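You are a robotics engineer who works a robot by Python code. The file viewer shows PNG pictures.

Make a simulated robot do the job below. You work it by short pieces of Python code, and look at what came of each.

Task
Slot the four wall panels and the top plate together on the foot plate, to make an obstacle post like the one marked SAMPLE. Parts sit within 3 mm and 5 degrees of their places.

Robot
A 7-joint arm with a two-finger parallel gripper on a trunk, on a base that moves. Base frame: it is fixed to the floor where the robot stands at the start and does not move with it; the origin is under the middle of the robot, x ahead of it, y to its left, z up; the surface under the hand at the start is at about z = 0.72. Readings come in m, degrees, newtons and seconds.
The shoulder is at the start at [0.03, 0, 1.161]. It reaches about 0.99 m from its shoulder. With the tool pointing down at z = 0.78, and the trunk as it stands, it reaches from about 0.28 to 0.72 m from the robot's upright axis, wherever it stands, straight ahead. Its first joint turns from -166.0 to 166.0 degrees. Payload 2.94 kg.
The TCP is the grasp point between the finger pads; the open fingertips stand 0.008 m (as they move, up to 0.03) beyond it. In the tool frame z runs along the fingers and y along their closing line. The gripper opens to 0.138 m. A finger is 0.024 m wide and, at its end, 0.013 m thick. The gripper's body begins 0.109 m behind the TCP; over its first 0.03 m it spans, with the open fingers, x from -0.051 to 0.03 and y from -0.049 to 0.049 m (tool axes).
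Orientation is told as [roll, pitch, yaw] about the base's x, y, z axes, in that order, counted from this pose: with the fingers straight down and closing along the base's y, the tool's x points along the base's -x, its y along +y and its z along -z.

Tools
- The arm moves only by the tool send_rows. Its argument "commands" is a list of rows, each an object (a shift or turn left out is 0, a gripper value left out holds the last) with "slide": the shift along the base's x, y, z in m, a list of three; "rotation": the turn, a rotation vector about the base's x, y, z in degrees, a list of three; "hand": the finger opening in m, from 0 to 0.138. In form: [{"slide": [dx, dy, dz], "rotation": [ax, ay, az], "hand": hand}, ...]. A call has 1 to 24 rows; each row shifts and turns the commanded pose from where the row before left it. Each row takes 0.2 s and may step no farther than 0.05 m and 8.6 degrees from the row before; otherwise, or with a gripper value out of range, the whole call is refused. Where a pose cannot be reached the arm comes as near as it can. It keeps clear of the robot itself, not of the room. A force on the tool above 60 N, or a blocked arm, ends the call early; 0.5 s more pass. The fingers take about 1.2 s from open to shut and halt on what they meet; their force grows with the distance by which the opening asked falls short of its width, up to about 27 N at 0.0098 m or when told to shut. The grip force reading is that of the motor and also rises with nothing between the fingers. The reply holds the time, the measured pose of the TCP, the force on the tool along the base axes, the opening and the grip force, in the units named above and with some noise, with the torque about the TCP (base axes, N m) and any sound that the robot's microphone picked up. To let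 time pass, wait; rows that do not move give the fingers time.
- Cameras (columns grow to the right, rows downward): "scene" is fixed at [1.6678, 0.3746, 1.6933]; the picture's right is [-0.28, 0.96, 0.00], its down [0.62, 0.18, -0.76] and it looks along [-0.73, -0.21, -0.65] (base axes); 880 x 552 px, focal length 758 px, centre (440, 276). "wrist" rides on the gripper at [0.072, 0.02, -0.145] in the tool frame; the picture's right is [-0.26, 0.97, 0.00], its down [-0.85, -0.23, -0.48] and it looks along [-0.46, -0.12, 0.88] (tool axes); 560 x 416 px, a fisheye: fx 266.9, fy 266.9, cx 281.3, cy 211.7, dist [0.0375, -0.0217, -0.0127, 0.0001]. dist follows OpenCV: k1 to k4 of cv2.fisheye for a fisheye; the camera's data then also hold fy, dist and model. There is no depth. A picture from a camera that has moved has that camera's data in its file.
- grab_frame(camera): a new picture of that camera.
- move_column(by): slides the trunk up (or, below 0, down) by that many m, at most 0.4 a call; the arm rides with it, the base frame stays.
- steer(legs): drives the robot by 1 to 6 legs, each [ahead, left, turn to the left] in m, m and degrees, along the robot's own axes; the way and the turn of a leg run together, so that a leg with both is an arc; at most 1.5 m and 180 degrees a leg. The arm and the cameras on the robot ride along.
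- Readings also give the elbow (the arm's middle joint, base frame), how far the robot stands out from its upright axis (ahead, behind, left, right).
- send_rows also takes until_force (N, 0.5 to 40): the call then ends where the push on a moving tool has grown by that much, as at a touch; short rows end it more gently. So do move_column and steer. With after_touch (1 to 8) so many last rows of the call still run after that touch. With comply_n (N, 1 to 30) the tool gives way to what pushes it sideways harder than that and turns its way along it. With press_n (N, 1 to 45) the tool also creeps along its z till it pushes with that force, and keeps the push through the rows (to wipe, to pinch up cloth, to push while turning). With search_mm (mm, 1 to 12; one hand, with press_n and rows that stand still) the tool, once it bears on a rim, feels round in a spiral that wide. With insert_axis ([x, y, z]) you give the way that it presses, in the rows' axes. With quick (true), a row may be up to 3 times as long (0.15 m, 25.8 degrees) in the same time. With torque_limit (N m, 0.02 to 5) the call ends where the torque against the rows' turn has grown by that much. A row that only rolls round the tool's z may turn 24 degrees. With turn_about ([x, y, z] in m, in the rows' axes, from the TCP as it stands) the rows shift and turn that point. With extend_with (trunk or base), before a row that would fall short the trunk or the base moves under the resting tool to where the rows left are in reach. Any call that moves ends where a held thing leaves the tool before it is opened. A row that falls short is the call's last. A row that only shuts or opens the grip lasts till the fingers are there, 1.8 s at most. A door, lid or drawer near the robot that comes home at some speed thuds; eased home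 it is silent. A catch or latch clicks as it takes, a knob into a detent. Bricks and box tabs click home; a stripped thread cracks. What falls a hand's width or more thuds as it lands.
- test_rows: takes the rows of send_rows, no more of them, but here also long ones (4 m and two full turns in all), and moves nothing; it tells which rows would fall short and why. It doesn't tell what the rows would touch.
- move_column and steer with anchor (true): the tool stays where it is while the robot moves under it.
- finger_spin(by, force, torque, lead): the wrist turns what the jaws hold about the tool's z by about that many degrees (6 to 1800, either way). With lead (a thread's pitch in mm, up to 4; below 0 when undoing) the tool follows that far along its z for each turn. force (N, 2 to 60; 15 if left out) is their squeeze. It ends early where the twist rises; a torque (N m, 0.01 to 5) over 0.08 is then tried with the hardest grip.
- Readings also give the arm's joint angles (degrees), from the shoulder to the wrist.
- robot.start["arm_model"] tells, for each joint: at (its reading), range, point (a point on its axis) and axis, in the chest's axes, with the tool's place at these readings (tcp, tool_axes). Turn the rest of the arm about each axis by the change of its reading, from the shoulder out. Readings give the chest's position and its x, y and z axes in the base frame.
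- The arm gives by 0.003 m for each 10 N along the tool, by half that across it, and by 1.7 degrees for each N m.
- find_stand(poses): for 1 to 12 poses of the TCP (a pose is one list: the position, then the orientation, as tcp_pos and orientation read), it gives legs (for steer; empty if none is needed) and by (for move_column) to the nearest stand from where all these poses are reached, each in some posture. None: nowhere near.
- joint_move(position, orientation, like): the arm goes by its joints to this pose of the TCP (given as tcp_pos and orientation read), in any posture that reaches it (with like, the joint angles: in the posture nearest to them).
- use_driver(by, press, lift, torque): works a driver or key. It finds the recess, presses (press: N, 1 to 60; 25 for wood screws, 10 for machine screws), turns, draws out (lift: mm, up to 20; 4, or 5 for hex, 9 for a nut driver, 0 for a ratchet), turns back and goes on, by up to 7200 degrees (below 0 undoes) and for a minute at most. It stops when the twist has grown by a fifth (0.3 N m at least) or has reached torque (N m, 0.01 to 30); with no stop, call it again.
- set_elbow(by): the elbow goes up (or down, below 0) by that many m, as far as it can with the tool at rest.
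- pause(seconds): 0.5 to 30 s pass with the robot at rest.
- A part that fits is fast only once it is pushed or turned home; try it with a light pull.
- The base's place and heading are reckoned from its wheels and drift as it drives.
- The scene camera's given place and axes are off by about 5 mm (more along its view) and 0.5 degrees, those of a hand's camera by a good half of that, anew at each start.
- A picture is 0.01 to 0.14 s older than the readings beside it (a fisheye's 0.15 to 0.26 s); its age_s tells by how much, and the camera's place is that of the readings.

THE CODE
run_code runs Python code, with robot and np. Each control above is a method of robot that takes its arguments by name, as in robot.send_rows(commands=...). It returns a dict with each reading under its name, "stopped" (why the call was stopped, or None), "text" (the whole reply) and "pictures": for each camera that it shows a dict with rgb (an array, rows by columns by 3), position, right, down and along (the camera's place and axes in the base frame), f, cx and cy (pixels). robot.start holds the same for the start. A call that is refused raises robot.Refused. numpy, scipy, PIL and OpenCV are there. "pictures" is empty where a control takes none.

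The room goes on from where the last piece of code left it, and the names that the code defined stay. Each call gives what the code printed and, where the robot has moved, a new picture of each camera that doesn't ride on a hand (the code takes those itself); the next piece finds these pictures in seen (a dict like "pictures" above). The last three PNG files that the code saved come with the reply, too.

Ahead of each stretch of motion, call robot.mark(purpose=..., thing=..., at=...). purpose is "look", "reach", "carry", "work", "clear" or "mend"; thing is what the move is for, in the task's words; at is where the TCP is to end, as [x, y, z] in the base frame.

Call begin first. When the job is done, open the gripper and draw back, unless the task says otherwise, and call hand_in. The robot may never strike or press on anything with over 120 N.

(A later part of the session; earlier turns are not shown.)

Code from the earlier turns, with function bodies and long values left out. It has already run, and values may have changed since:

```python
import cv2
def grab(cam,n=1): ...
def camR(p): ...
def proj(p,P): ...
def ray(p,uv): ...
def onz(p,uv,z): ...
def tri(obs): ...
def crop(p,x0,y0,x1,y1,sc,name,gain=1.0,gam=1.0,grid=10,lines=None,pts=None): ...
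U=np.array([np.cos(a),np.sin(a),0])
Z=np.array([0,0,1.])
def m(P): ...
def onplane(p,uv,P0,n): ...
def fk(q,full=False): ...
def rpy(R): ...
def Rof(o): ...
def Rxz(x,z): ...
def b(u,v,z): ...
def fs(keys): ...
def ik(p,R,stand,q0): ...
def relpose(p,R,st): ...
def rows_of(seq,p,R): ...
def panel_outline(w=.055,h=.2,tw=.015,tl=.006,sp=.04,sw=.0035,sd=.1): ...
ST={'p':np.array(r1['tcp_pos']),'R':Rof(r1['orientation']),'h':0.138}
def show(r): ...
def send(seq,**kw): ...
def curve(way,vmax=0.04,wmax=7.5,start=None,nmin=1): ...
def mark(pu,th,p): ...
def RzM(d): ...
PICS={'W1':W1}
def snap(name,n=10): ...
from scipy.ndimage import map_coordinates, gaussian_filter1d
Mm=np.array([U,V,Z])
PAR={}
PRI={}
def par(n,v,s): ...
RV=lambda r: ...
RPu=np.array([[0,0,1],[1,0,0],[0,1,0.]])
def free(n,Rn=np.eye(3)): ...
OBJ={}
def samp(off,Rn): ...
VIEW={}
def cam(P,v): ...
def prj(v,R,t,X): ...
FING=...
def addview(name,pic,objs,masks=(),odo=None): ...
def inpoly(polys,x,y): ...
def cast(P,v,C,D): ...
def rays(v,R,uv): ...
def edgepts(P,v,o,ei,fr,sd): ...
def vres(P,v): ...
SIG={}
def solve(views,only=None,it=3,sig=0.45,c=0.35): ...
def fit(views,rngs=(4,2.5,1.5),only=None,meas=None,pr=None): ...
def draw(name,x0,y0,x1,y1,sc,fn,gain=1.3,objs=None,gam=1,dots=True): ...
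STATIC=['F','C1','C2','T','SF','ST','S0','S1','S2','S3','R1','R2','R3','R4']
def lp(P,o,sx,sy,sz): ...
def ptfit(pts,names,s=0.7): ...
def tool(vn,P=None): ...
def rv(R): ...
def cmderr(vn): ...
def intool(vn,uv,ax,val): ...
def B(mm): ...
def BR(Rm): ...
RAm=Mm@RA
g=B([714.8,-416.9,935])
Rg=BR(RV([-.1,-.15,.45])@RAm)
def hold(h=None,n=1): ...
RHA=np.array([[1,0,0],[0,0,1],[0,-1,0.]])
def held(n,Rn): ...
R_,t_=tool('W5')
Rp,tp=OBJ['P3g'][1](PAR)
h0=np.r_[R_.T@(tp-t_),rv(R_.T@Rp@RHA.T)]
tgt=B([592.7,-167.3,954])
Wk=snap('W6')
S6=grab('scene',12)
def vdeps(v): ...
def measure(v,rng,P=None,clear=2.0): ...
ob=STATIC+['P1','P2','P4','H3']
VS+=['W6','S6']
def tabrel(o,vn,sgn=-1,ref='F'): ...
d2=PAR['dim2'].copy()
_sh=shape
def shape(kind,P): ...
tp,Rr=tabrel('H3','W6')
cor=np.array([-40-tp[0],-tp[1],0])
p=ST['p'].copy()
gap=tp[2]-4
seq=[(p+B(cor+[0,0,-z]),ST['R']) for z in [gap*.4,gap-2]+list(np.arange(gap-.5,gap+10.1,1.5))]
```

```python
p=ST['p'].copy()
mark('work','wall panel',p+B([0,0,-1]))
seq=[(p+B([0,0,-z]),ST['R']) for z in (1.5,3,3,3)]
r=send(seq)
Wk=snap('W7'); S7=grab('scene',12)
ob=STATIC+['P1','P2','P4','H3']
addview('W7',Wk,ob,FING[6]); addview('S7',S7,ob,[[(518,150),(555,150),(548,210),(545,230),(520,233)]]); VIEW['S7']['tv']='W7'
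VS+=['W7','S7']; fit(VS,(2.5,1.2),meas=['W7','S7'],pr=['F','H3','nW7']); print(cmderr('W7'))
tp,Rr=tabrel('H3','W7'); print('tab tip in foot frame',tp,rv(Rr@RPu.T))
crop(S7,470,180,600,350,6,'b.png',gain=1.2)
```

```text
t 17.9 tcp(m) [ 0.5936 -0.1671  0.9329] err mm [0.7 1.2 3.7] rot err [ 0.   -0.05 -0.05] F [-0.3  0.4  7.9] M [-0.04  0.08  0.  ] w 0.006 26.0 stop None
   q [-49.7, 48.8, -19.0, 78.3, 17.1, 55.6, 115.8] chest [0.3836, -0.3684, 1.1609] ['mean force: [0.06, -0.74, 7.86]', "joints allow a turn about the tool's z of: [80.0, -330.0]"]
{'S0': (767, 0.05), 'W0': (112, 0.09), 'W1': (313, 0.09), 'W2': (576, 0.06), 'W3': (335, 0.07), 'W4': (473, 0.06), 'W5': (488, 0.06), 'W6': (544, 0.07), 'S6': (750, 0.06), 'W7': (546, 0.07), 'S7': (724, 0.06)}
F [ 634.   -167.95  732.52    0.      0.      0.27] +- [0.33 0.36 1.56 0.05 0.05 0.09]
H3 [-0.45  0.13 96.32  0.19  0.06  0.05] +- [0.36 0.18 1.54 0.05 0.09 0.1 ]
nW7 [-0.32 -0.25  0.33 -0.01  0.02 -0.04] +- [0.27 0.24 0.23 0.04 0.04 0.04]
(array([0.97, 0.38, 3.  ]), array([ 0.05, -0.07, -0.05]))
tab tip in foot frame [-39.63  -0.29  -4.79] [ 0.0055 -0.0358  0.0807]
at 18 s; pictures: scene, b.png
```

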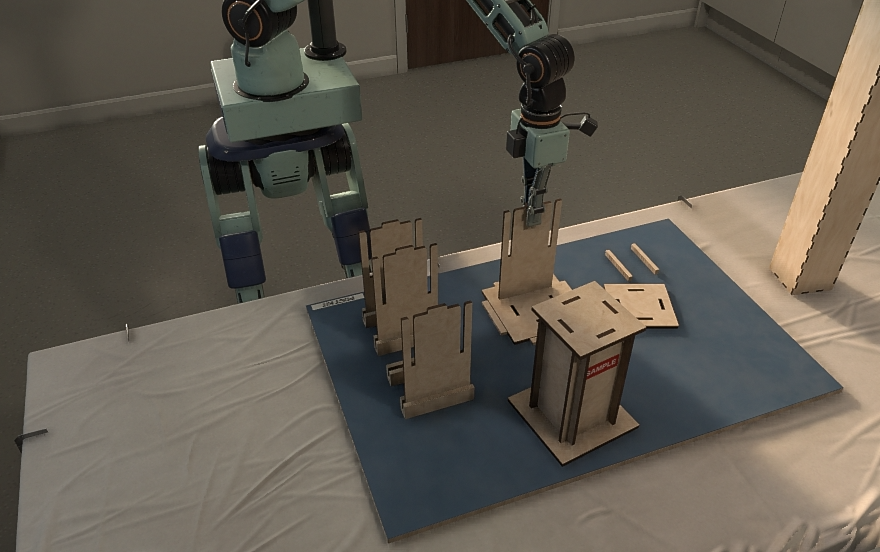

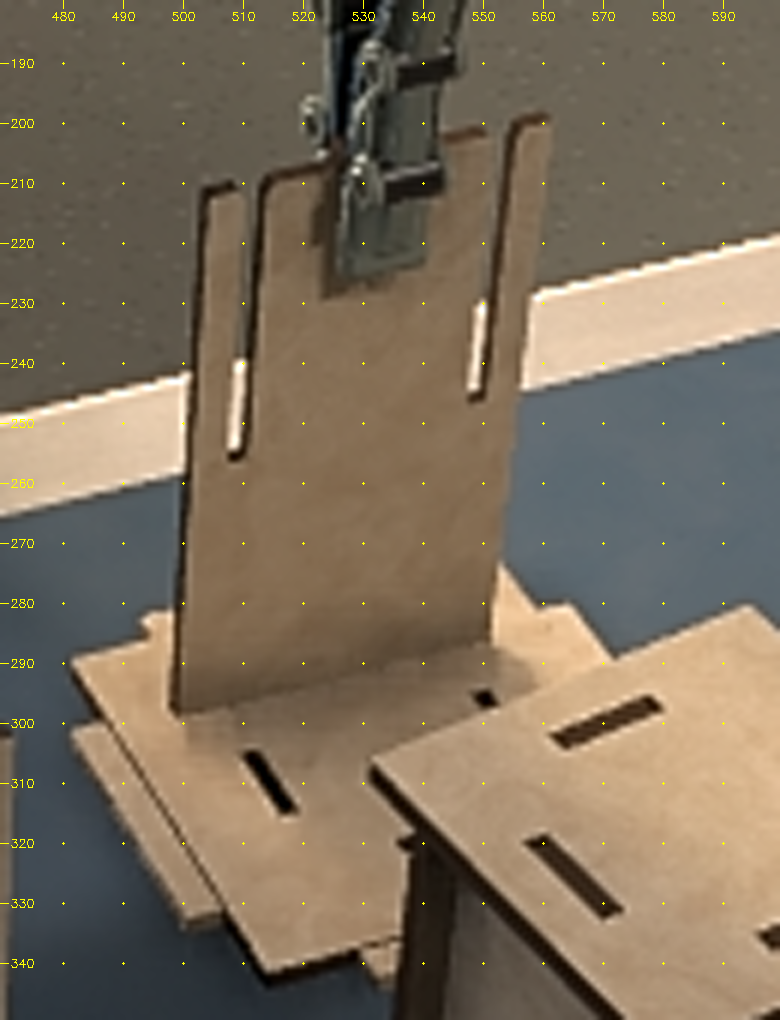

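```python
p=ST['p'].copy(); print(PAR['P4'])
mark('clear','wall panel',p+B([0,0,62]))
r=send([(p+B([0,0,3.2]),ST['R']),(p+B([0,0,3.2]),ST['R'],0.024)])
g4=B([PAR['P4'][0]+.2,PAR['P4'][1]-.5,935]); Rg=BR(RV([-.05,-.05,.35])@RAm)
up=p+B([0,0,58])
r=send(curve([(up,Rg)],vmax=.02))
mark('reach','wall panel',g4)
seq=curve([(B([640,-240,1000]),Rg),(B([770,-400,998]),Rg),(g4+B([0,0,48]),Rg)],vmax=.04)
r=send(seq+[seq[-1]])
Wk=snap('W8'); S8=grab('scene',12)
par('A1',[594,-168.2,836.5,0,0,.3],[1,1,2,.1,2,1.5]); OBJ['A1']=('panel',free('A1',RPu),['A1'])
ob=STATIC+['P1','P2','P4','A1']
addview('W8',Wk,ob,FING[22]); addview('S8',S8,ob,[[(405,100),(500,100),(500,195),(480,250),(460,330),(415,330)]])
VS+=['W8','S8']; fit(VS,(2.5,1.2),meas=['W8','S8'],pr=['F','A1','P4','nW8']); print(cmderr('W8'),tool('W8')[1])
draw('W8',100,0,460,320,3,'a.png',gain=1.8)
```

```text
[ 790.0304 -416.8157  837.4992   -0.0301   -0.0215    0.218 ]
t 18.6 tcp(m) [ 0.5944 -0.1668  0.9308] err mm [ 1.6  1.5 -1.6] rot err [ 0.   -0.05 -0.05] F [-0.1  1.   0.4] M [ 0.01 -0.01 -0.01] w 0.0239 0.1 stop None
   q [-49.7, 48.8, -19.0, 78.5, 17.1, 55.4, 115.8] chest [0.3835, -0.3687, 1.162] ["joints allow a turn about the tool's z of: [80.0, -330.0]"]
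t 19.9 tcp(m) [ 0.5942 -0.1682  0.9867] err mm [ 1.4  0.1 -0.5] rot err [-0.05 -0.15  0.05] F [-0.4 -0.4 -0.1] M [ 0.02 -0.01 -0.01] w 0.0239 0.1 stop None
   q [-50.3, 44.3, -20.1, 76.8, 15.8, 61.4, 116.7] chest [0.3835, -0.3687, 1.1621] ["joints allow a turn about the tool's z of: [70.0, -330.0]"]
t 22.5 tcp(m) [ 0.7909 -0.4164  0.9825] err mm [ 0.6  0.9 -0.5] rot err [-0.05 -0.05  0.15] F [-0.3  0.2 -0.2] M [-0.03 -0.02  0.  ] w 0.0239 0.1 stop None
   q [-17.1, 61.7, -19.6, 44.0, 17.7, 76.4, 92.0] chest [0.3833, -0.3687, 1.1621] ["joints allow a turn about the tool's z of: [90.0, -280.0]"]
{'S0': (767, 0.05), 'W0': (112, 0.08), 'W1': (313, 0.09), 'W2': (576, 0.06), 'W3': (335, 0.07), 'W4': (473, 0.06), 'W5': (488, 0.06), 'W6': (544, 0.07), 'S6': (750, 0.05), 'W7': (546, 0.07), 'S7': (724, 0.05), 'W8': (326, 0.1), 'S8': (662, 0.06)}
F [ 633.76 -167.72  732.63    0.01    0.      0.38] +- [0.32 0.34 1.27 0.05 0.05 0.09]
A1 [ 594.25 -168.3   836.43   -0.01    0.01    0.52] +- [0.76 0.52 1.32 0.09 0.27 0.29]
P4 [ 790.13 -416.15  837.52   -0.02   -0.      0.35] +- [0.27 0.39 1.27 0.06 0.05 0.07]
nW8 [ 0.36 -1.4   0.37 -0.05  0.07  0.05] +- [0.22 0.25 0.24 0.05 0.04 0.04]
(array([ 0.55,  1.19, -1.09]), array([ 0.01, -0.  ,  0.14])) [ 790.7844 -416.1257  981.9115]
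at 23 s; pictures: scene, a.png
```

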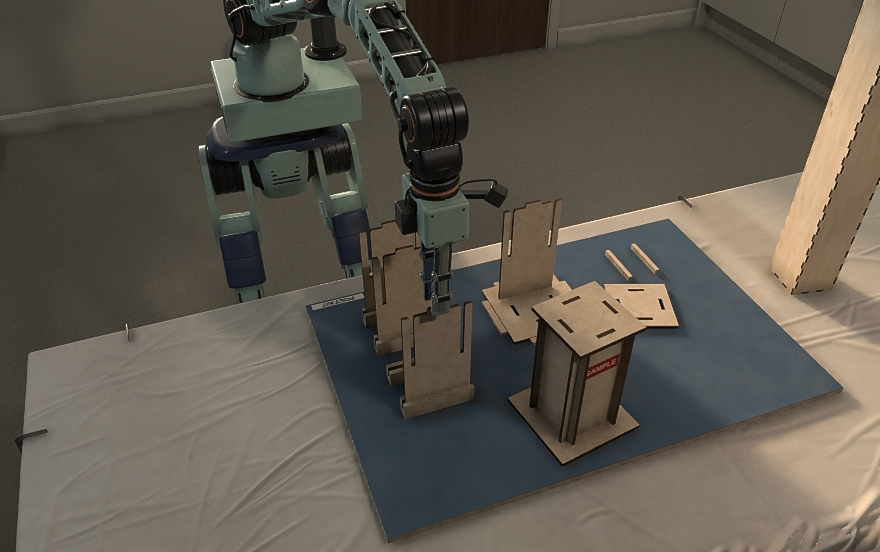

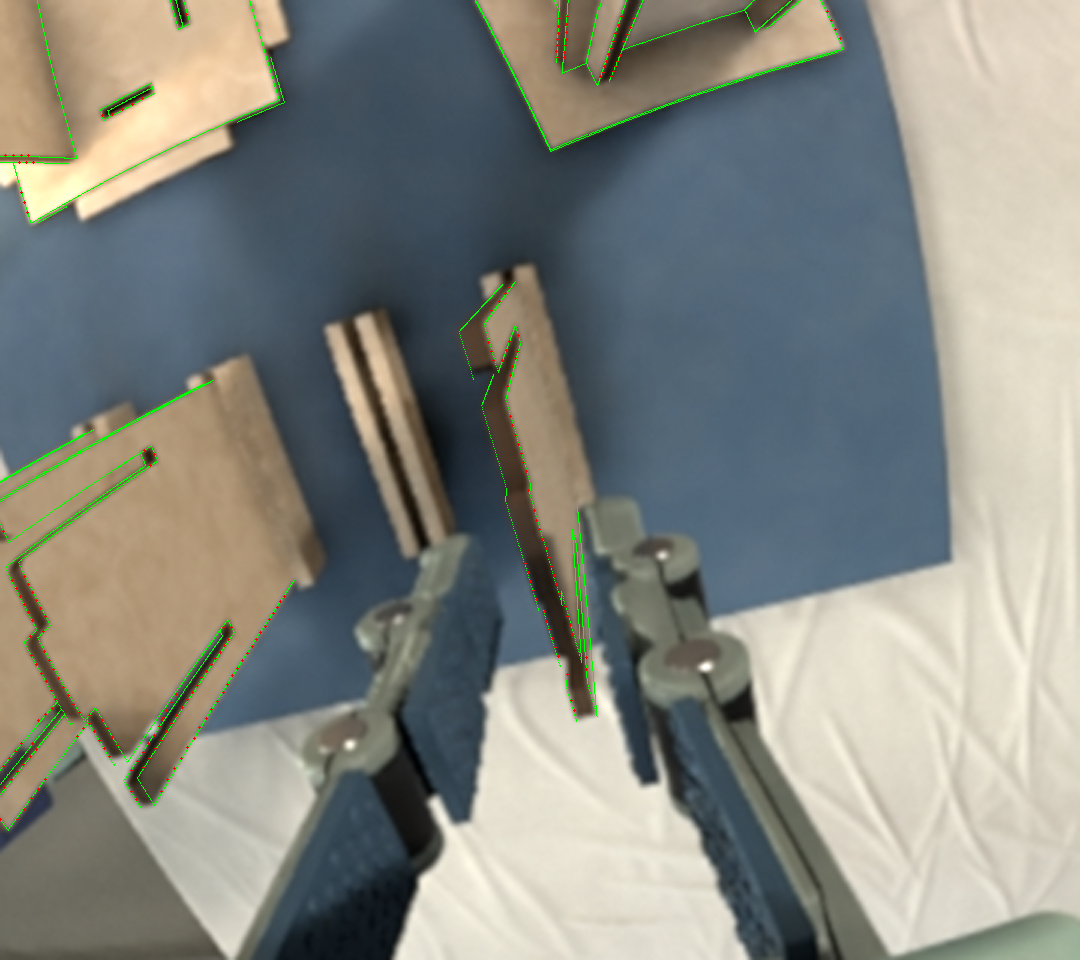

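```python
_av=addview
def addview(name,pic,objs,masks=(),odo=None):
    _av(name,pic,objs,masks,odo)
    if pic.get('model'): par('n'+name,np.zeros(6),[.7,.7,.7,.07,.07,.07])
for k in ('nW0','nW1','nW5','nW6','nW7','nW8'): PRI[k]=(np.zeros(6),np.array([.7,.7,.7,.07,.07,.07]))
g4=B([790.1,-417.0,935])
mark('reach','wall panel',g4)
seq=curve([(g4,Rg)],vmax=.018); r=send(seq+[(g4,Rg,0.0)])
assert 0.004<r['gripper_width']<0.008 and np.linalg.norm(r['force'])<4
tgt=B([673.4,-168.2,952])
mark('carry','wall panel',B([673.4,-168.2,933]))
seq=curve([(g4+B([0,0,46]),Rg)],vmax=.016)+curve([(B([735,-330,984]),Rg),(B([688,-210,978]),Rg),(B([675,-171,963]),Rg),(tgt,Rg)],vmax=.03,start=(g4+B([0,0,46]),Rg,0))
r=send(seq+[seq[-1]]*2)
Wk=snap('W9'); S9=grab('scene',12)
par('H4',[0,0,96.5,0.1,0.,0],[2,.2,2,.15,.5,.15]); OBJ['H4']=('panel',held('H4',RHA),['H4'])
def gmask(vn,hw=0.003):
    R,t=tool(vn); v=VIEW['S0']; out=[]; y=hw*1e3
    for (x0,x1,y0,y1,z0,z1) in [(-16,16,-y-17,y+17,0,34),(-17,17,-y-24,y+24,-55,2),(-17,17,-55,55,-115,-45),(-55,35,-53,53,-290,-105),(30,100,-5,45,-190,-135)]:
        c=np.array([(a,b_,c_) for a in (x0,x1) for b_ in (y0,y1) for c_ in (z0,z1)])@R.T+t
        out.append(cv2.convexHull(np.round(prj(v,*cam(PAR,v),c)).astype(np.int32))[:,0])
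    return out
ob=STATIC+['P1','P2','A1','H4']
addview('W9',Wk,ob,FING[6]); addview('S9',S9,ob,gmask('W9')); VIEW['S9']['tv']='W9'
VS+=['W9','S9']; fit(VS,(2.5,1.5,1.2),meas=['W9','S9'],pr=['F','A1','H4','he','nW9']); print(cmderr('W9'))
tp,Rr=tabrel('H4','W9'); print('tab tip in foot frame',tp,rv(Rr@RPu.T))
draw('W9',130,50,330,220,5,'a.png',gain=1.2); draw('S9',470,180,600,350,6,'b.png',gain=1.2)
```

```text
t 24.4 tcp(m) [ 0.7893 -0.416   0.9331] err mm [-0.8  1.  -1.9] rot err [-0.05 -0.15  0.15] F [ 1.1  1.3 -0.4] M [0.01 0.   0.04] w 0.0061 25.8 stop None
   q [-17.4, 64.1, -19.1, 47.1, 18.1, 70.8, 91.5] chest [0.3836, -0.3686, 1.1621] ["joints allow a turn about the tool's z of: [90.0, -280.0]"]
t 28.1 tcp(m) [ 0.6739 -0.1682  0.9509] err mm [ 0.5 -0.  -1.1] rot err [0.15 0.25 0.05] F [-0.5 -1.2 -1.2] M [ 0.02 -0.   -0.01] w 0.0061 26.6 stop None
   q [-42.7, 58.8, -20.3, 55.3, 18.8, 68.7, 113.6] chest [0.3838, -0.3692, 1.1607] ['mean force: [0.04, 0.18, -1.21]', "joints allow a turn about the tool's z of: [70.0, -310.0]"]
{'S0': (767, 0.05), 'W0': (112, 0.08), 'W1': (313, 0.09), 'W2': (576, 0.06), 'W3': (335, 0.07), 'W4': (473, 0.06), 'W5': (488, 0.06), 'W6': (544, 0.08), 'S6': (750, 0.05), 'W7': (546, 0.07), 'S7': (724, 0.05), 'W8': (326, 0.1), 'S8': (662, 0.05), 'W9': (634, 0.08), 'S9': (655, 0.05)}
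F [ 633.67 -167.5   732.69    0.01    0.      0.38] +- [0.35 0.44 1.08 0.05 0.05 0.09]
A1 [ 593.83 -167.91  836.27    0.03    0.05    0.37] +- [0.37 0.44 1.08 0.07 0.11 0.13]
H4 [ 0.11  0.02 96.63  0.22  0.04 -0.  ] +- [0.48 0.16 1.1  0.08 0.14 0.13]
he [ 2.59 -0.51  2.61  0.09 -0.39 -0.12] +- [0.26 0.64 0.97 0.03 0.05 0.07]
nW9 [-0.02 -0.47  0.46 -0.01  0.02  0.08] +- [0.33 0.28 0.29 0.04 0.04 0.04]
(array([ 0.03, -0.19, -0.78]), array([ 0.11,  0.19, -0.01]))
tab tip in foot frame [38.85 -0.77 13.78] [ 0.0915  0.3624 -0.0421]
at 28 s; pictures: scene, a.png, b.png
```

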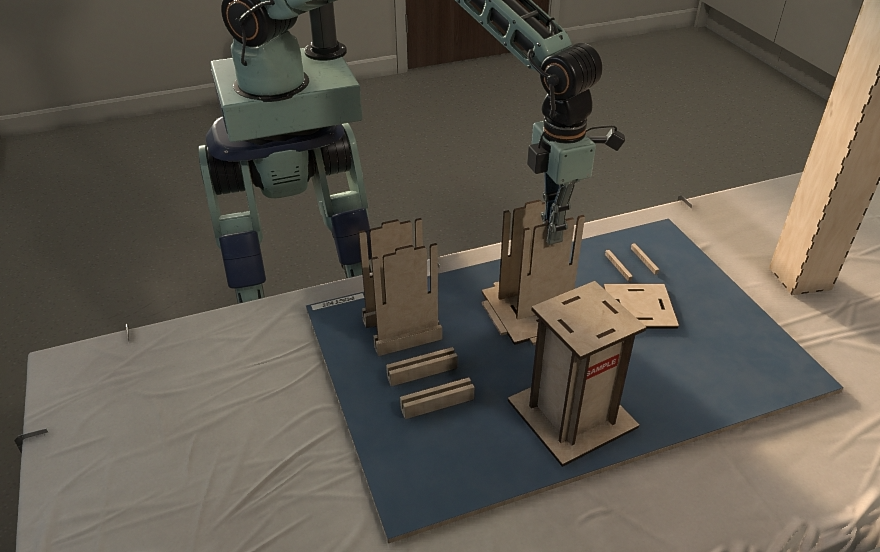

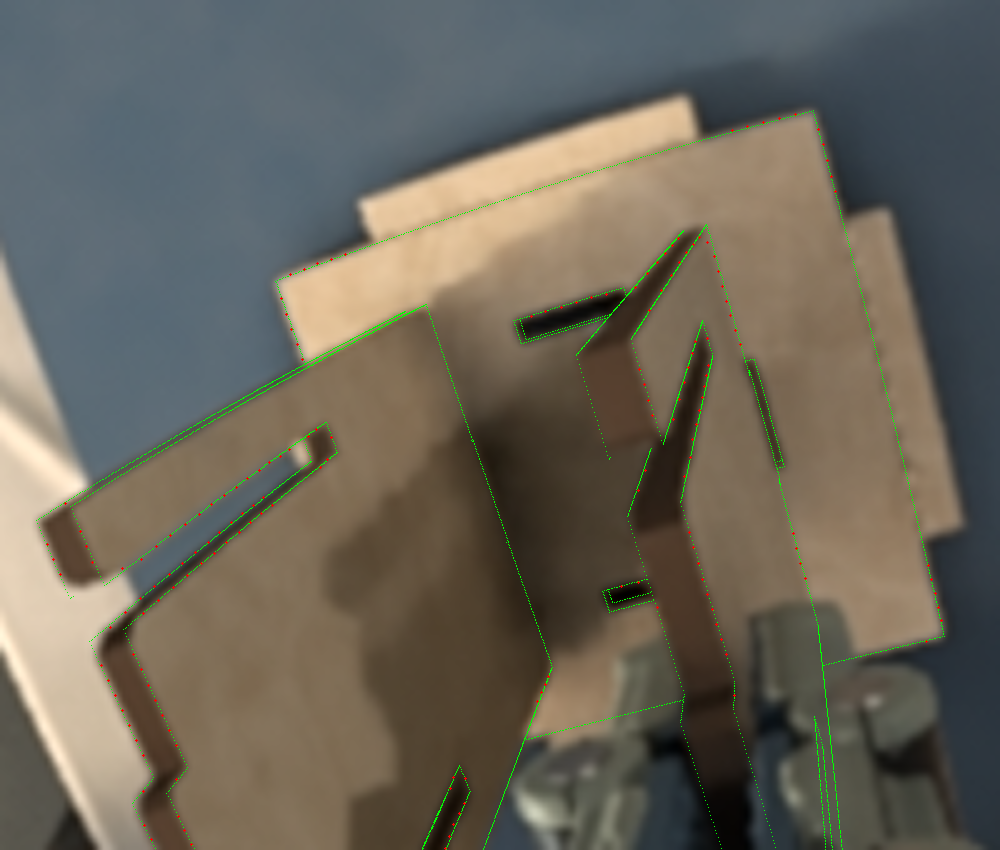

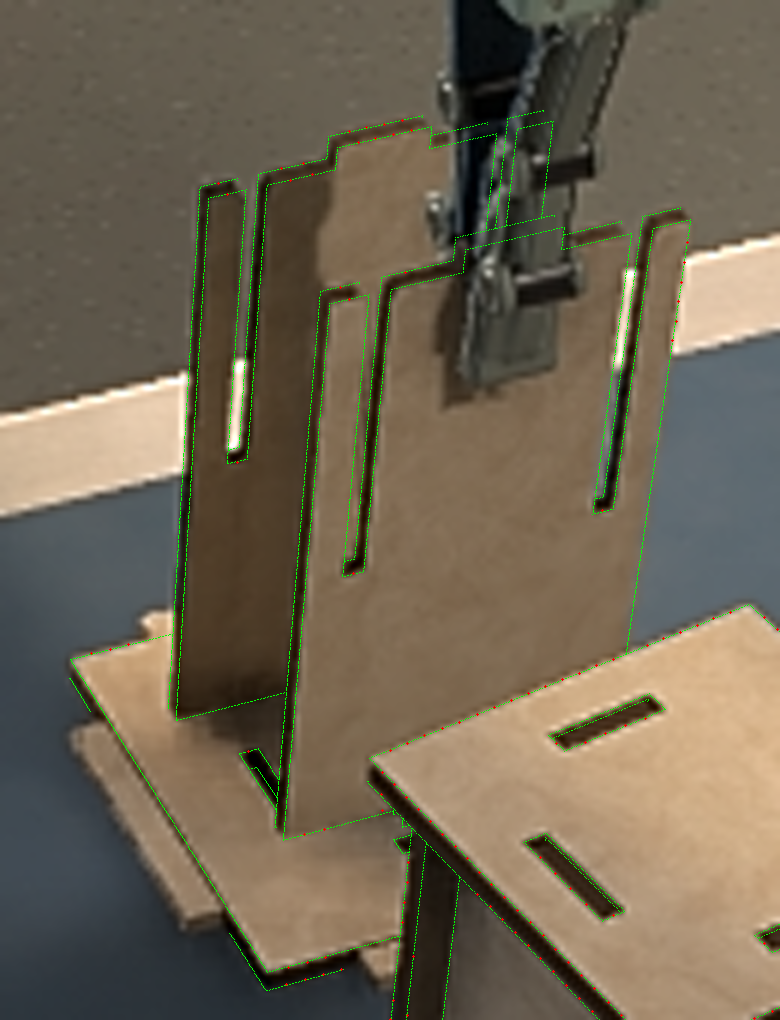

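```python
def correct(o,vn,Rdes,tdes):
    "commanded pose that puts held object o at (Rdes,tdes), mat frame mm"
    R,t=OBJ[o][1](PAR,VIEW[vn]); Rt,tt=tool(vn); dR=Rdes@R.T; tn=tdes+dR@(tt-t)
    pc,Rc=VIEW[vn]['pic']['cmd']
    return pc+B(tn-tt),BR(dR@Mm@Rc)
def look(n,ob,fm,pr,hw=.003,rngs=(2.5,1.5,1.2),ns=12):
    Wk=snap('W%d'%n); Sk=grab('scene',ns); PICS['S%d'%n]=Sk
    addview('W%d'%n,Wk,ob,fm); addview('S%d'%n,Sk,ob,gmask('W%d'%n,hw)); VIEW['S%d'%n]['tv']='W%d'%n
    VS.extend(['W%d'%n,'S%d'%n]); fit(VS,rngs,meas=VS[-2:],pr=pr+['nW%d'%n]); print('cmderr',cmderr('W%d'%n))
Rf,tf=OBJ['F'][1](PAR)
pc,Rc=correct('H4','W9',Rf@RPu,tf+Rf@[40,0,4+108+2.5])
seq=curve([(pc,Rc)],nmin=2); r=send(seq+[seq[-1]])
look(10,ob,FING[6],['H4'])
tp,Rr=tabrel('H4','W10'); print('tab tip in foot frame',tp,rv(Rr@RPu.T))
```

```text
t 28.9 tcp(m) [ 0.6742 -0.1674  0.9439] err mm [ 1.  -0.3 -0.7] rot err [0.14 0.11 0.01] F [ 0.4 -0.1 -0.9] M [-0.    0.03 -0.02] w 0.0061 26.0 stop None
   q [-43.1, 59.2, -20.4, 55.8, 18.7, 67.5, 113.8] chest [0.3838, -0.3692, 1.1607] ["joints allow a turn about the tool's z of: [70.0, -310.0]"]
{'S0': (767, 0.05), 'W0': (112, 0.08), 'W1': (313, 0.08), 'W2': (576, 0.06), 'W3': (335, 0.07), 'W4': (473, 0.06), 'W5': (488, 0.06), 'W6': (544, 0.08), 'S6': (750, 0.05), 'W7': (546, 0.08), 'S7': (724, 0.05), 'W8': (326, 0.1), 'S8': (662, 0.05), 'W9': (634, 0.08), 'S9': (655, 0.05), 'W10': (668, 0.08), 'S10': (657, 0.05)}
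H4 [ 0.2   0.   96.78  0.22  0.05 -0.02] +- [0.46 0.16 1.08 0.08 0.11 0.13]
nW10 [ 1.04  0.31  1.63 -0.08 -0.03  0.07] +- [0.3  0.25 0.26 0.04 0.04 0.03]
cmderr (array([-0.05,  0.  , -0.17]), array([-0.02,  0.09, -0.04]))
tab tip in foot frame [40.49 -0.24  6.94] [-0.1126 -0.1036 -0.0406]
at 29 s; pictures: scene
```

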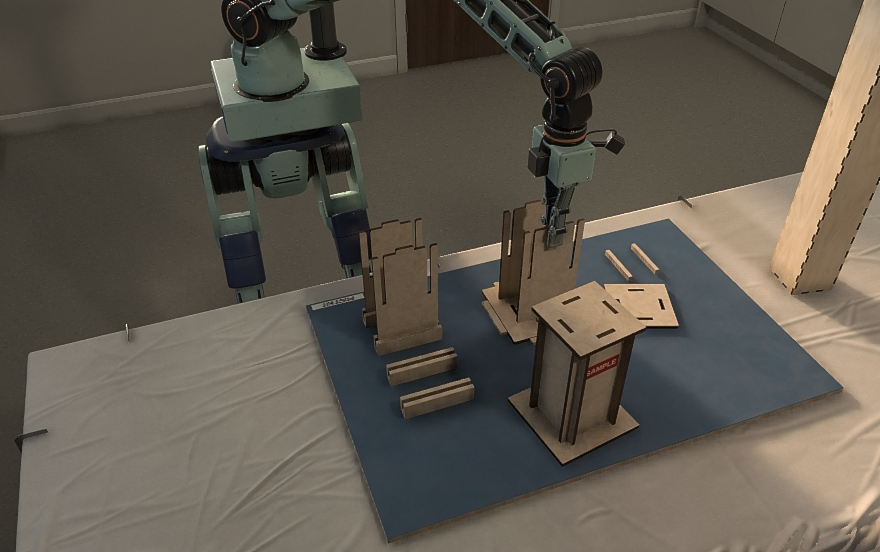

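```python
cor=np.array([40-tp[0],-tp[1],0])*0.85; p=ST['p'].copy(); gap=tp[2]-4
seq=[(p+B(cor+[0,0,-z]),ST['R']) for z in np.arange(1,gap+9.6,1.6)]
r=send(seq,until_force=4)
if not r['stopped']:
    p=ST['p'].copy(); mark('work','wall panel',p+B([0,0,-1]))
    r=send([(p+B([0,0,-z]),ST['R']) for z in (1.5,3,3)])
def fit(views,rngs=(4,2.5,1.5),only=None,meas=None,pr=None):
    for rg in rngs:
        for n in (meas if meas is not None else views): measure(VIEW[n],rg)
        names=solve(views,only,it=2,c=max(.3,rg/5))
    print({n:(len(r),round(float(np.median(abs(r))),2)) for n in (meas or views) for r in [vres(PAR,VIEW[n])]})
    for n in (pr or names): print(n,PAR[n].round(2),'+-',SIG.get(n,np.zeros(0)).round(2))
look(11,ob,FING[6],['H4'])
tp,Rr=tabrel('H4','W11'); print('tab tip in foot frame',tp,rv(Rr@RPu.T))
crop(PICS['S11'],470,180,600,350,6,'b.png',gain=1.2)
```

```text
t 30.6 tcp(m) [ 0.6748 -0.1675  0.9336] err mm [ 2.  -0.6  1.2] rot err [0.14 0.11 0.01] F [ 0.2 -0.8  2.4] M [0.01 0.03 0.02] w 0.0061 26.6 stop None
   q [-43.1, 60.1, -20.2, 56.0, 18.8, 66.5, 113.8] chest [0.3837, -0.3694, 1.1608] ["joints allow a turn about the tool's z of: [70.0, -310.0]"]
t 31.3 tcp(m) [ 0.6749 -0.1677  0.9336] err mm [ 2.1 -0.8  4.2] rot err [0.14 0.01 0.01] F [-1.1 -1.3  7.8] M [ 0.    0.04 -0.02] w 0.0061 26.6 stop None
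   q [-43.0, 60.2, -20.2, 55.8, 18.9, 66.4, 113.7] chest [0.3846, -0.369, 1.1621] ["joints allow a turn about the tool's z of: [70.0, -310.0]"]
{'W11': (681, 0.08), 'S11': (650, 0.05)}
H4 [ 0.16  0.   96.7   0.25  0.05 -0.03] +- [0.45 0.16 1.07 0.07 0.09 0.12]
nW11 [-0.68  0.05 -1.56  0.01  0.02  0.01] +- [0.28 0.24 0.25 0.03 0.04 0.03]
cmderr (array([0.84, 0.17, 3.07]), array([ 0.11,  0.06, -0.05]))
tab tip in foot frame [40.92  0.56 -5.04] [ 0.0077 -0.111  -0.0204]
at 31 s; pictures: scene, b.png
```

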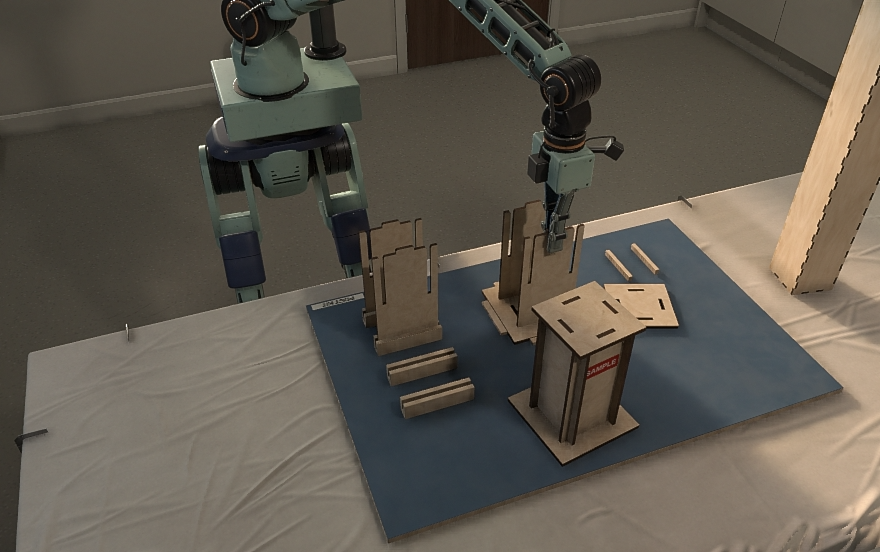

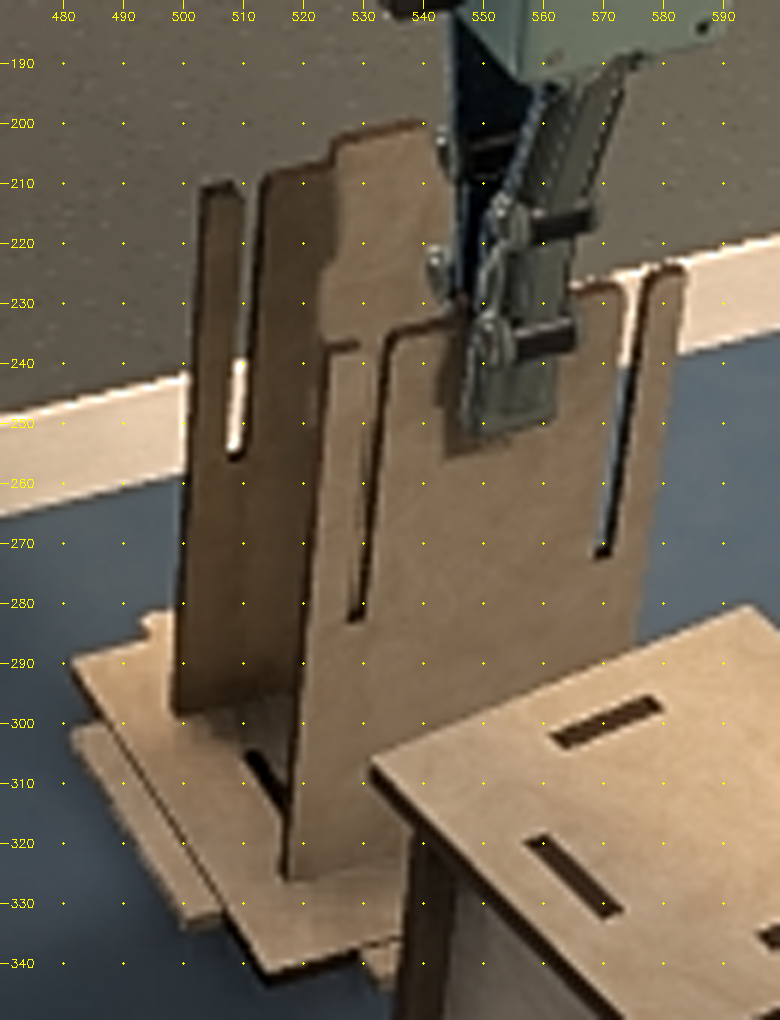

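```python
R_,t_=OBJ['H4'][1](PAR,VIEW['W11']); par('A2',np.r_[t_,0,0,.35],[1,1,2,.1,2,1.5]); OBJ['A2']=('panel',free('A2',RPu),['A2'])
def boxpts(x0,x1,y0,y1,z0,z1,st=10):
    g=np.meshgrid(*[np.linspace(a,c,max(2,int((c-a)/st)+1)) for a,c in ((x0,x1),(y0,y1),(z0,z1))]); return np.stack([a.ravel() for a in g],1)
def gpts(h):
    y=h*500; tip=29.5 if h<.06 else 29.5-21.5*((h-.04)/.098)**1.7
    return np.vstack([boxpts(-12,12,y,y+13,0,tip,6),boxpts(-12,12,-y-13,-y,0,tip,6),boxpts(-14,14,y+2,y+22,-60,0),boxpts(-14,14,-y-22,-y-2,-60,0),boxpts(-55,35,-52,52,-200,-109,15),boxpts(30,108,-2,44,-190,-135,12),boxpts(-55,55,-55,55,-327,-200,20)])
def clearance(seq,objs,heldpose=None,h=None,kind='panel'):
    out=[];h=ST['h'] if h is None else h
    for s in seq:
        if len(s)>2 and s[2] is not None: h=s[2]
        R=Mm@s[1];t=Mm@s[0]*1e3; X=gpts(h)
        if heldpose is not None: X=np.vstack([X,(np.vstack([boxpts(-55,55,-100,100,-3,3),boxpts(-15,15,-108,108,-3,3)]) if kind=='panel' else boxpts(-58,58,-58,58,-4,4))@heldpose[0].T+heldpose[1]])
        X=X@R.T+t; tb=X[X[:,0]>390]; best=(tb[:,2].min()-729 if len(tb) else 999,'table')
        for o in objs:
            Ro,to=OBJ[o][1](PAR); q,th=shape(OBJ[o][0],PAR); q=np.vstack(q); lo=np.r_[q.min(0),-th/2];hi=np.r_[q.max(0),th/2]
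            L=(X-to)@Ro; d=np.linalg.norm(np.maximum(0,np.maximum(lo-L,L-hi)),axis=1).min(); best=min(best,(d,o))
        out.append('%s:%d'%(best[1],best[0]))
    print(' '.join(out))
def test(seq):
    if len(seq)>24: seq=[seq[i] for i in np.round(np.linspace(0,len(seq)-1,24)).astype(int)]
    r=robot.test_rows(commands=rows_of(seq,ST['p'],ST['R'])); print(r['text']); return r
yawm=0.38
Rpitch=lambda d:BR(RV([0,0,yawm])@RV([d,0,0])@RAm)
def sidegrasp(o,back=0,z=820):
    R,t=OBJ[o][1](PAR); q=t+R@[-55-19.5-back,0,0]; q[2]=z; return B(q)
p=ST['p'].copy(); up=p+B([0,0,60])
pre=sidegrasp('P2',30); print(m(pre),PAR['P2'],PAR['P1'])
seqA=curve([(B([665,-230,1005]),Rpitch(8)),(B([650,-420,1005]),Rpitch(40)),(B([642,-535,950]),Rpitch(68)),(B([640.5,-542,860]),Rpitch(86)),(pre,Rpitch(90))],start=(up,ST['R'],.024),vmax=.042)
print(len(seqA)); clearance(seqA,['A1','A2','P1','P2','ST','R1','R2'],h=.024)
g=sidegrasp('P2')
RBp=BR(RV([0,0,yawm])@Mm@Rxz(-Z,U))
ax=RV([0,0,yawm])@np.array([1,1,0])/np.sqrt(2)
Rflip=lambda d:BR(RV(-ax*d)@Mm@Rpitch(90))
print(m(Rflip(90)[:,2]),np.abs(Rflip(180)-RBp).max())
seqB=curve([(g+B([0,0,150]),Rflip(0)),(B([650,-450,1090]),Rflip(25)),(B([670,-300,1140]),Rflip(90)),(B([600,-170,1130]),Rflip(150)),(B([559,-128,1085]),Rflip(180))],start=(g,Rflip(0),0),vmax=.045,wmax=8)
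r=test(seqA[::3]+[(g,Rpitch(90))]+seqB[::2]+[(B([559,-128,1085]),RBp),(B([559,-128,853]),RBp)]); print({k:v for k,v in r.items() if k!='pictures'})
```

```text
[ 0.6407 -0.5215  0.82  ] [ 640.0458 -417.0272  837.5145    0.0286    0.1167    0.3487] [ 565.3127 -417.5     837.5328   -0.0032    0.0761    0.3777]
15
A2:22 A2:31 A2:42 P2:63 P2:34 P2:28 P2:29 P2:25 P2:15 P2:27 P2:32 P2:37 P2:40 P2:32 P2:21
[ 0.4967  0.5033 -0.7071] 4.440892098500626e-16
every row is in reach
{'stopped': None, 'text': 'every row is in reach', 'every row is in reach': ''}
at 31 s; pictures: scene
```

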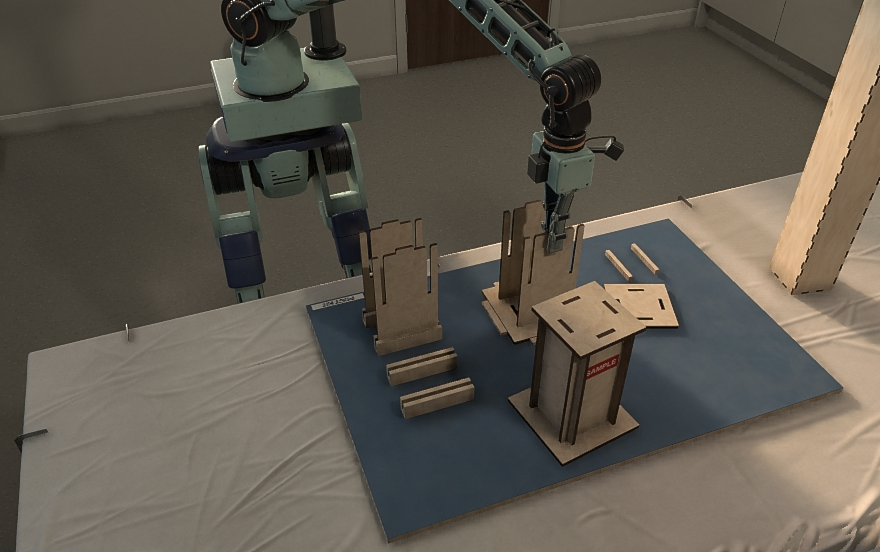

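```python
p=ST['p'].copy(); up=p+B([0,0,62])
mark('clear','wall panel',up)
r=send([(p+B([0.3,0,3.2]),ST['R']),(p+B([0.3,0,3.2]),ST['R'],0.024)]+curve([(up,ST['R'])],vmax=.02,start=(p+B([0.3,0,3.2]),ST['R'],.024)))
seqA=curve([(B([665,-230,1010]),Rpitch(8)),(B([650,-430,1015]),Rpitch(40)),(B([642,-548,958]),Rpitch(68)),(B([640.5,-545,860]),Rpitch(86)),(pre,Rpitch(90))],vmax=.038)
clearance(seqA,['A1','A2','P1','P2','ST','R1','R2'])
mark('reach','wall panel',g)
r=send(seqA+[seqA[-1]]*2); print(r['elbow'])
ob=STATIC+['P1','P2','A1','A2']
look(12,ob,FING[22],['F','A1','A2','P2','he'],hw=.012,rngs=(4,2.5,1.2))
print(tool('W12')[1],rv(tool('W12')[0]@(Mm@Rpitch(90)).T))
draw('W12',60,0,500,340,3,'a.png',gain=1.5)
```

```text
t 33.3 tcp(m) [ 0.6731 -0.1659  0.9902] err mm [ 0.3  1.  -1.2] rot err [0.14 0.01 0.01] F [ 0.9  0.4 -0.2] M [-0.02  0.   -0.01] w 0.0239 0.1 stop None
   q [-43.0, 56.3, -20.9, 53.5, 17.9, 72.4, 114.4] chest [0.383, -0.3683, 1.1616] ["joints allow a turn about the tool's z of: [60.0, -310.0]"]
A2:25 A2:35 A2:45 A2:69 P2:47 P2:37 P2:38 P2:38 P2:32 P2:33 P2:46 P2:44 P2:44 P2:43 P2:32 P2:21
t 36.9 tcp(m) [ 0.6425 -0.5227  0.8183] err mm [ 1.8 -1.2 -1.7] rot err [0.18 0.08 0.12] F [ 1.1 -0.2 -0.1] M [ 0.02 -0.02 -0.01] w 0.0239 0.0 stop None
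   q [29.4, 98.0, 6.9, 45.5, 60.3, 103.5, 35.0] chest [0.3843, -0.3681, 1.1609] ['mean force: [0.01, 0.01, -0.44]', "joints allow a turn about the tool's z of: [140.0, -220.0]"]
[0.7564, -0.3114, 1.0782]
{'W12': (584, 0.09), 'S12': (687, 0.05)}
F [ 633.7  -166.94  734.94    0.02    0.      0.39] +- [0.27 0.34 0.48 0.05 0.04 0.06]
A1 [ 594.   -167.36  838.35    0.08   -0.03    0.36] +- [0.28 0.34 0.52 0.05 0.07 0.08]
A2 [ 673.97 -166.25  838.03   -0.01   -0.07    0.07] +- [0.45 0.59 0.64 0.1  0.14 0.42]
P2 [ 640.11 -416.49  839.51    0.03    0.05    0.35] +- [0.27 0.33 0.5  0.04 0.05 0.06]
he [ 2.37  0.08  0.32  0.07 -0.37 -0.09] +- [0.21 0.37 0.47 0.03 0.03 0.04]
nW12 [-0.96 -1.49  0.25 -0.06  0.18 -0.11] +- [0.28 0.55 0.55 0.04 0.05 0.05]
cmderr (array([ 1.3 , -1.18, -1.56]), array([0.08, 0.29, 0.03]))
[ 641.98   -522.7091  818.437 ] [0.0802 0.2866 0.0298]
at 37 s; pictures: scene, a.png
```

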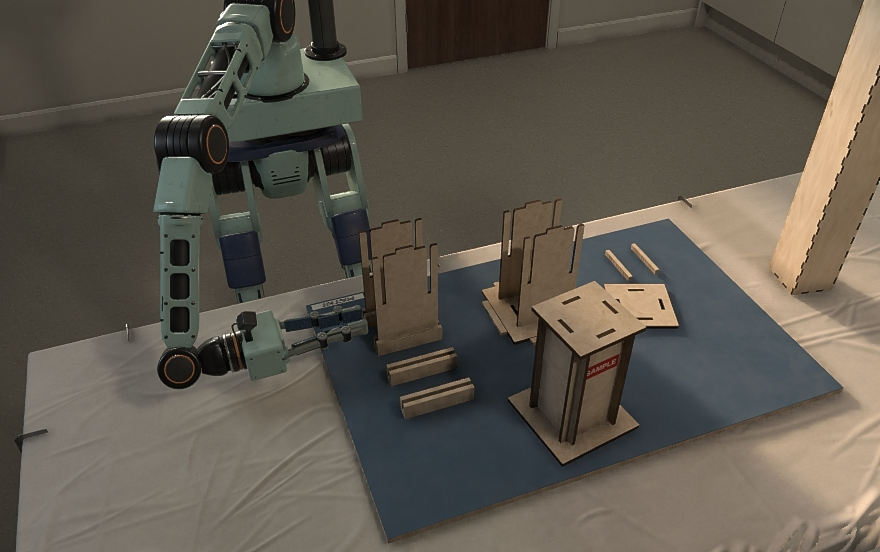

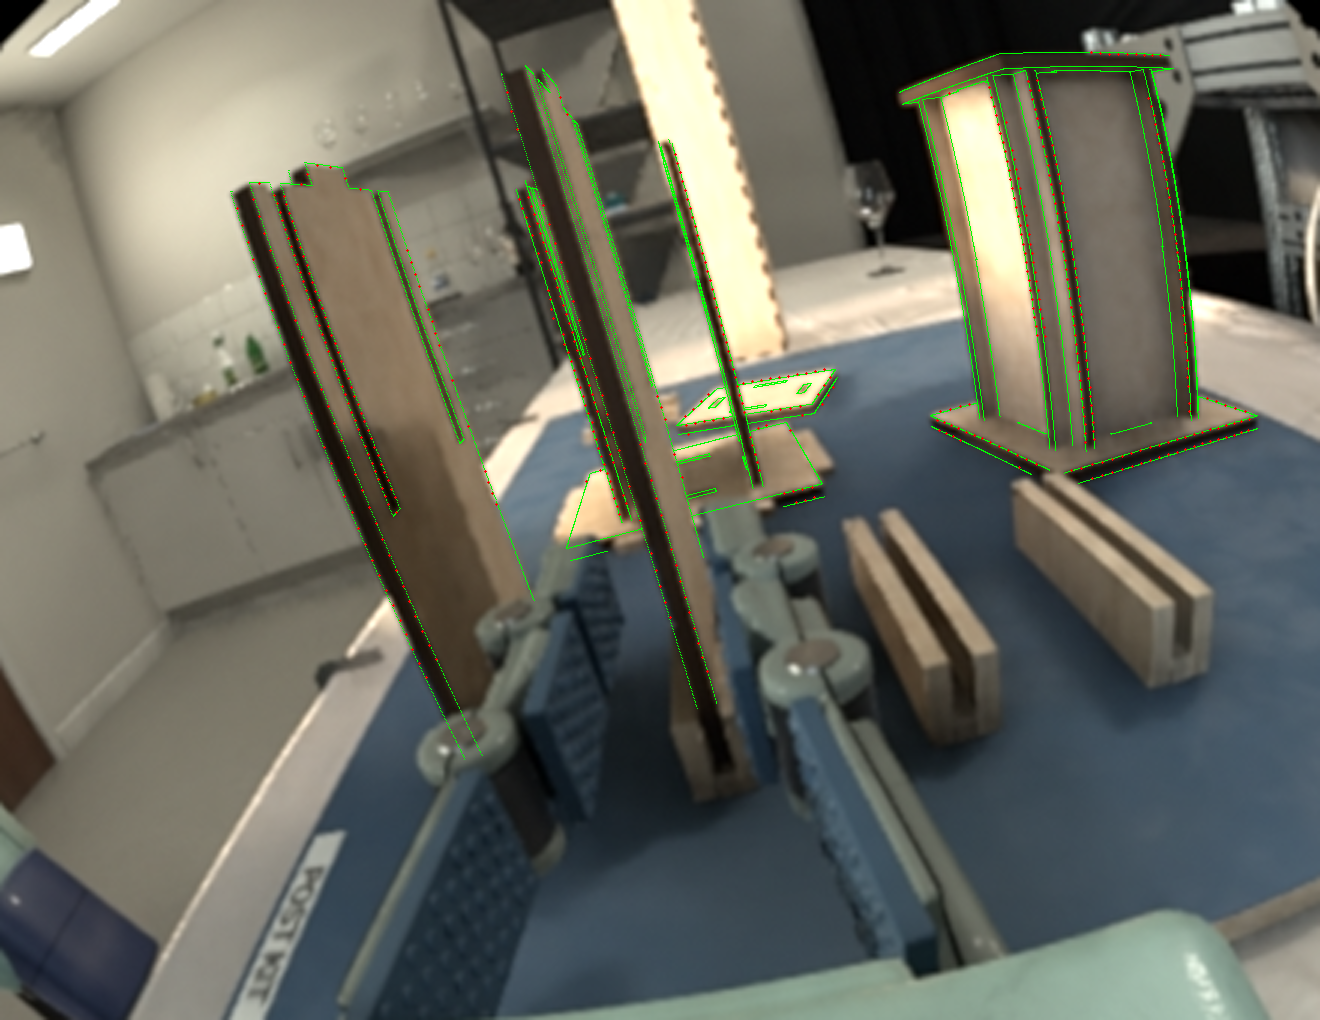

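```python
print(intool('W5',(284,171.5),0,12),intool('W5',(296,169.5),0,12),intool('W3',(251,179),0,12),intool('W0',(176,210.5),0,12),intool('W0',(382.5,159.5),0,12))
v=VIEW['S7'];Rc_,C_=cam(PAR,v);Rt,tt=tool('W7')
for uv in [(526.5,225.5),(540,223)]:
    d=Rt.T@rays(v,Rc_,np.array([uv]))[0];c=Rt.T@(C_-tt); print(c+d*(16-c[1])/d[1])
def toolto(vn,Rdes,tdes):
    Rt,tt=tool(vn); pc,Rc=VIEW[vn]['pic']['cmd']; return pc+B(tdes-tt),BR(Rdes@Rt.T@Mm@Rc)
R_,t_=OBJ['P2'][1](PAR)
pc,Rc=toolto('W12',Mm@Rpitch(90),t_+R_@[-75.3,-16,0])
mark('reach','wall panel',pc)
seq=curve([(pc,Rc,0.018)],vmax=.014); r=send(seq+[seq[-1]])
FING[14]=FING[22]+FING[6]
look(13,ob,FING[14],['P2','he'],hw=.009)
Rt,tt=tool('W13'); R_,t_=OBJ['P2'][1](PAR); print(R_.T@(tt-t_),rv(Rt@(Mm@Rpitch(90)).T))
crop(PICS['S13'],320,280,420,370,9,'b.png',gain=1.8); crop(PICS['W13'],200,120,350,290,6,'a.png',gain=1.8)
```

```text
[12.   6.9 25.1] [12.  15.2 23.1] [ 12.  -16.7  27.1] [ 12.  -68.3   5.9] [12.  68.8  5.2]
[-16.6358  16.      22.0809]
[ 9.5168 16.     23.4178]
t 38.0 tcp(m) [ 0.6401 -0.4906  0.8237] err mm [ 0.8 -0.  -1.3] rot err [-0.02 -0.1   0.35] F [ 0.2 -0.3  1. ] M [-0.02  0.    0.03] w 0.019 0.0 stop None
   q [27.8, 94.2, 7.9, 53.7, 60.7, 99.2, 31.3] chest [0.3843, -0.3681, 1.1609] ["joints allow a turn about the tool's z of: [140.0, -230.0]"]
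{'W13': (652, 0.12), 'S13': (682, 0.05)}
P2 [ 640.01 -416.02  840.31    0.04    0.01    0.33] +- [0.25 0.29 0.41 0.04 0.05 0.06]
he [ 2.24  0.12 -0.77  0.06 -0.36 -0.1 ] +- [0.2  0.32 0.38 0.02 0.03 0.04]
nW13 [ 0.76 -2.37  0.02 -0.06 -0.06  0.03] +- [0.25 0.43 0.44 0.04 0.04 0.04]
cmderr (array([ 0.6 , -2.02, -0.91]), array([-0.07, -0.  ,  0.12]))
[-76.6116 -16.1381  -0.5858] [-0.1491 -0.2898  0.0855]
at 38 s; pictures: scene, b.png, a.png
```

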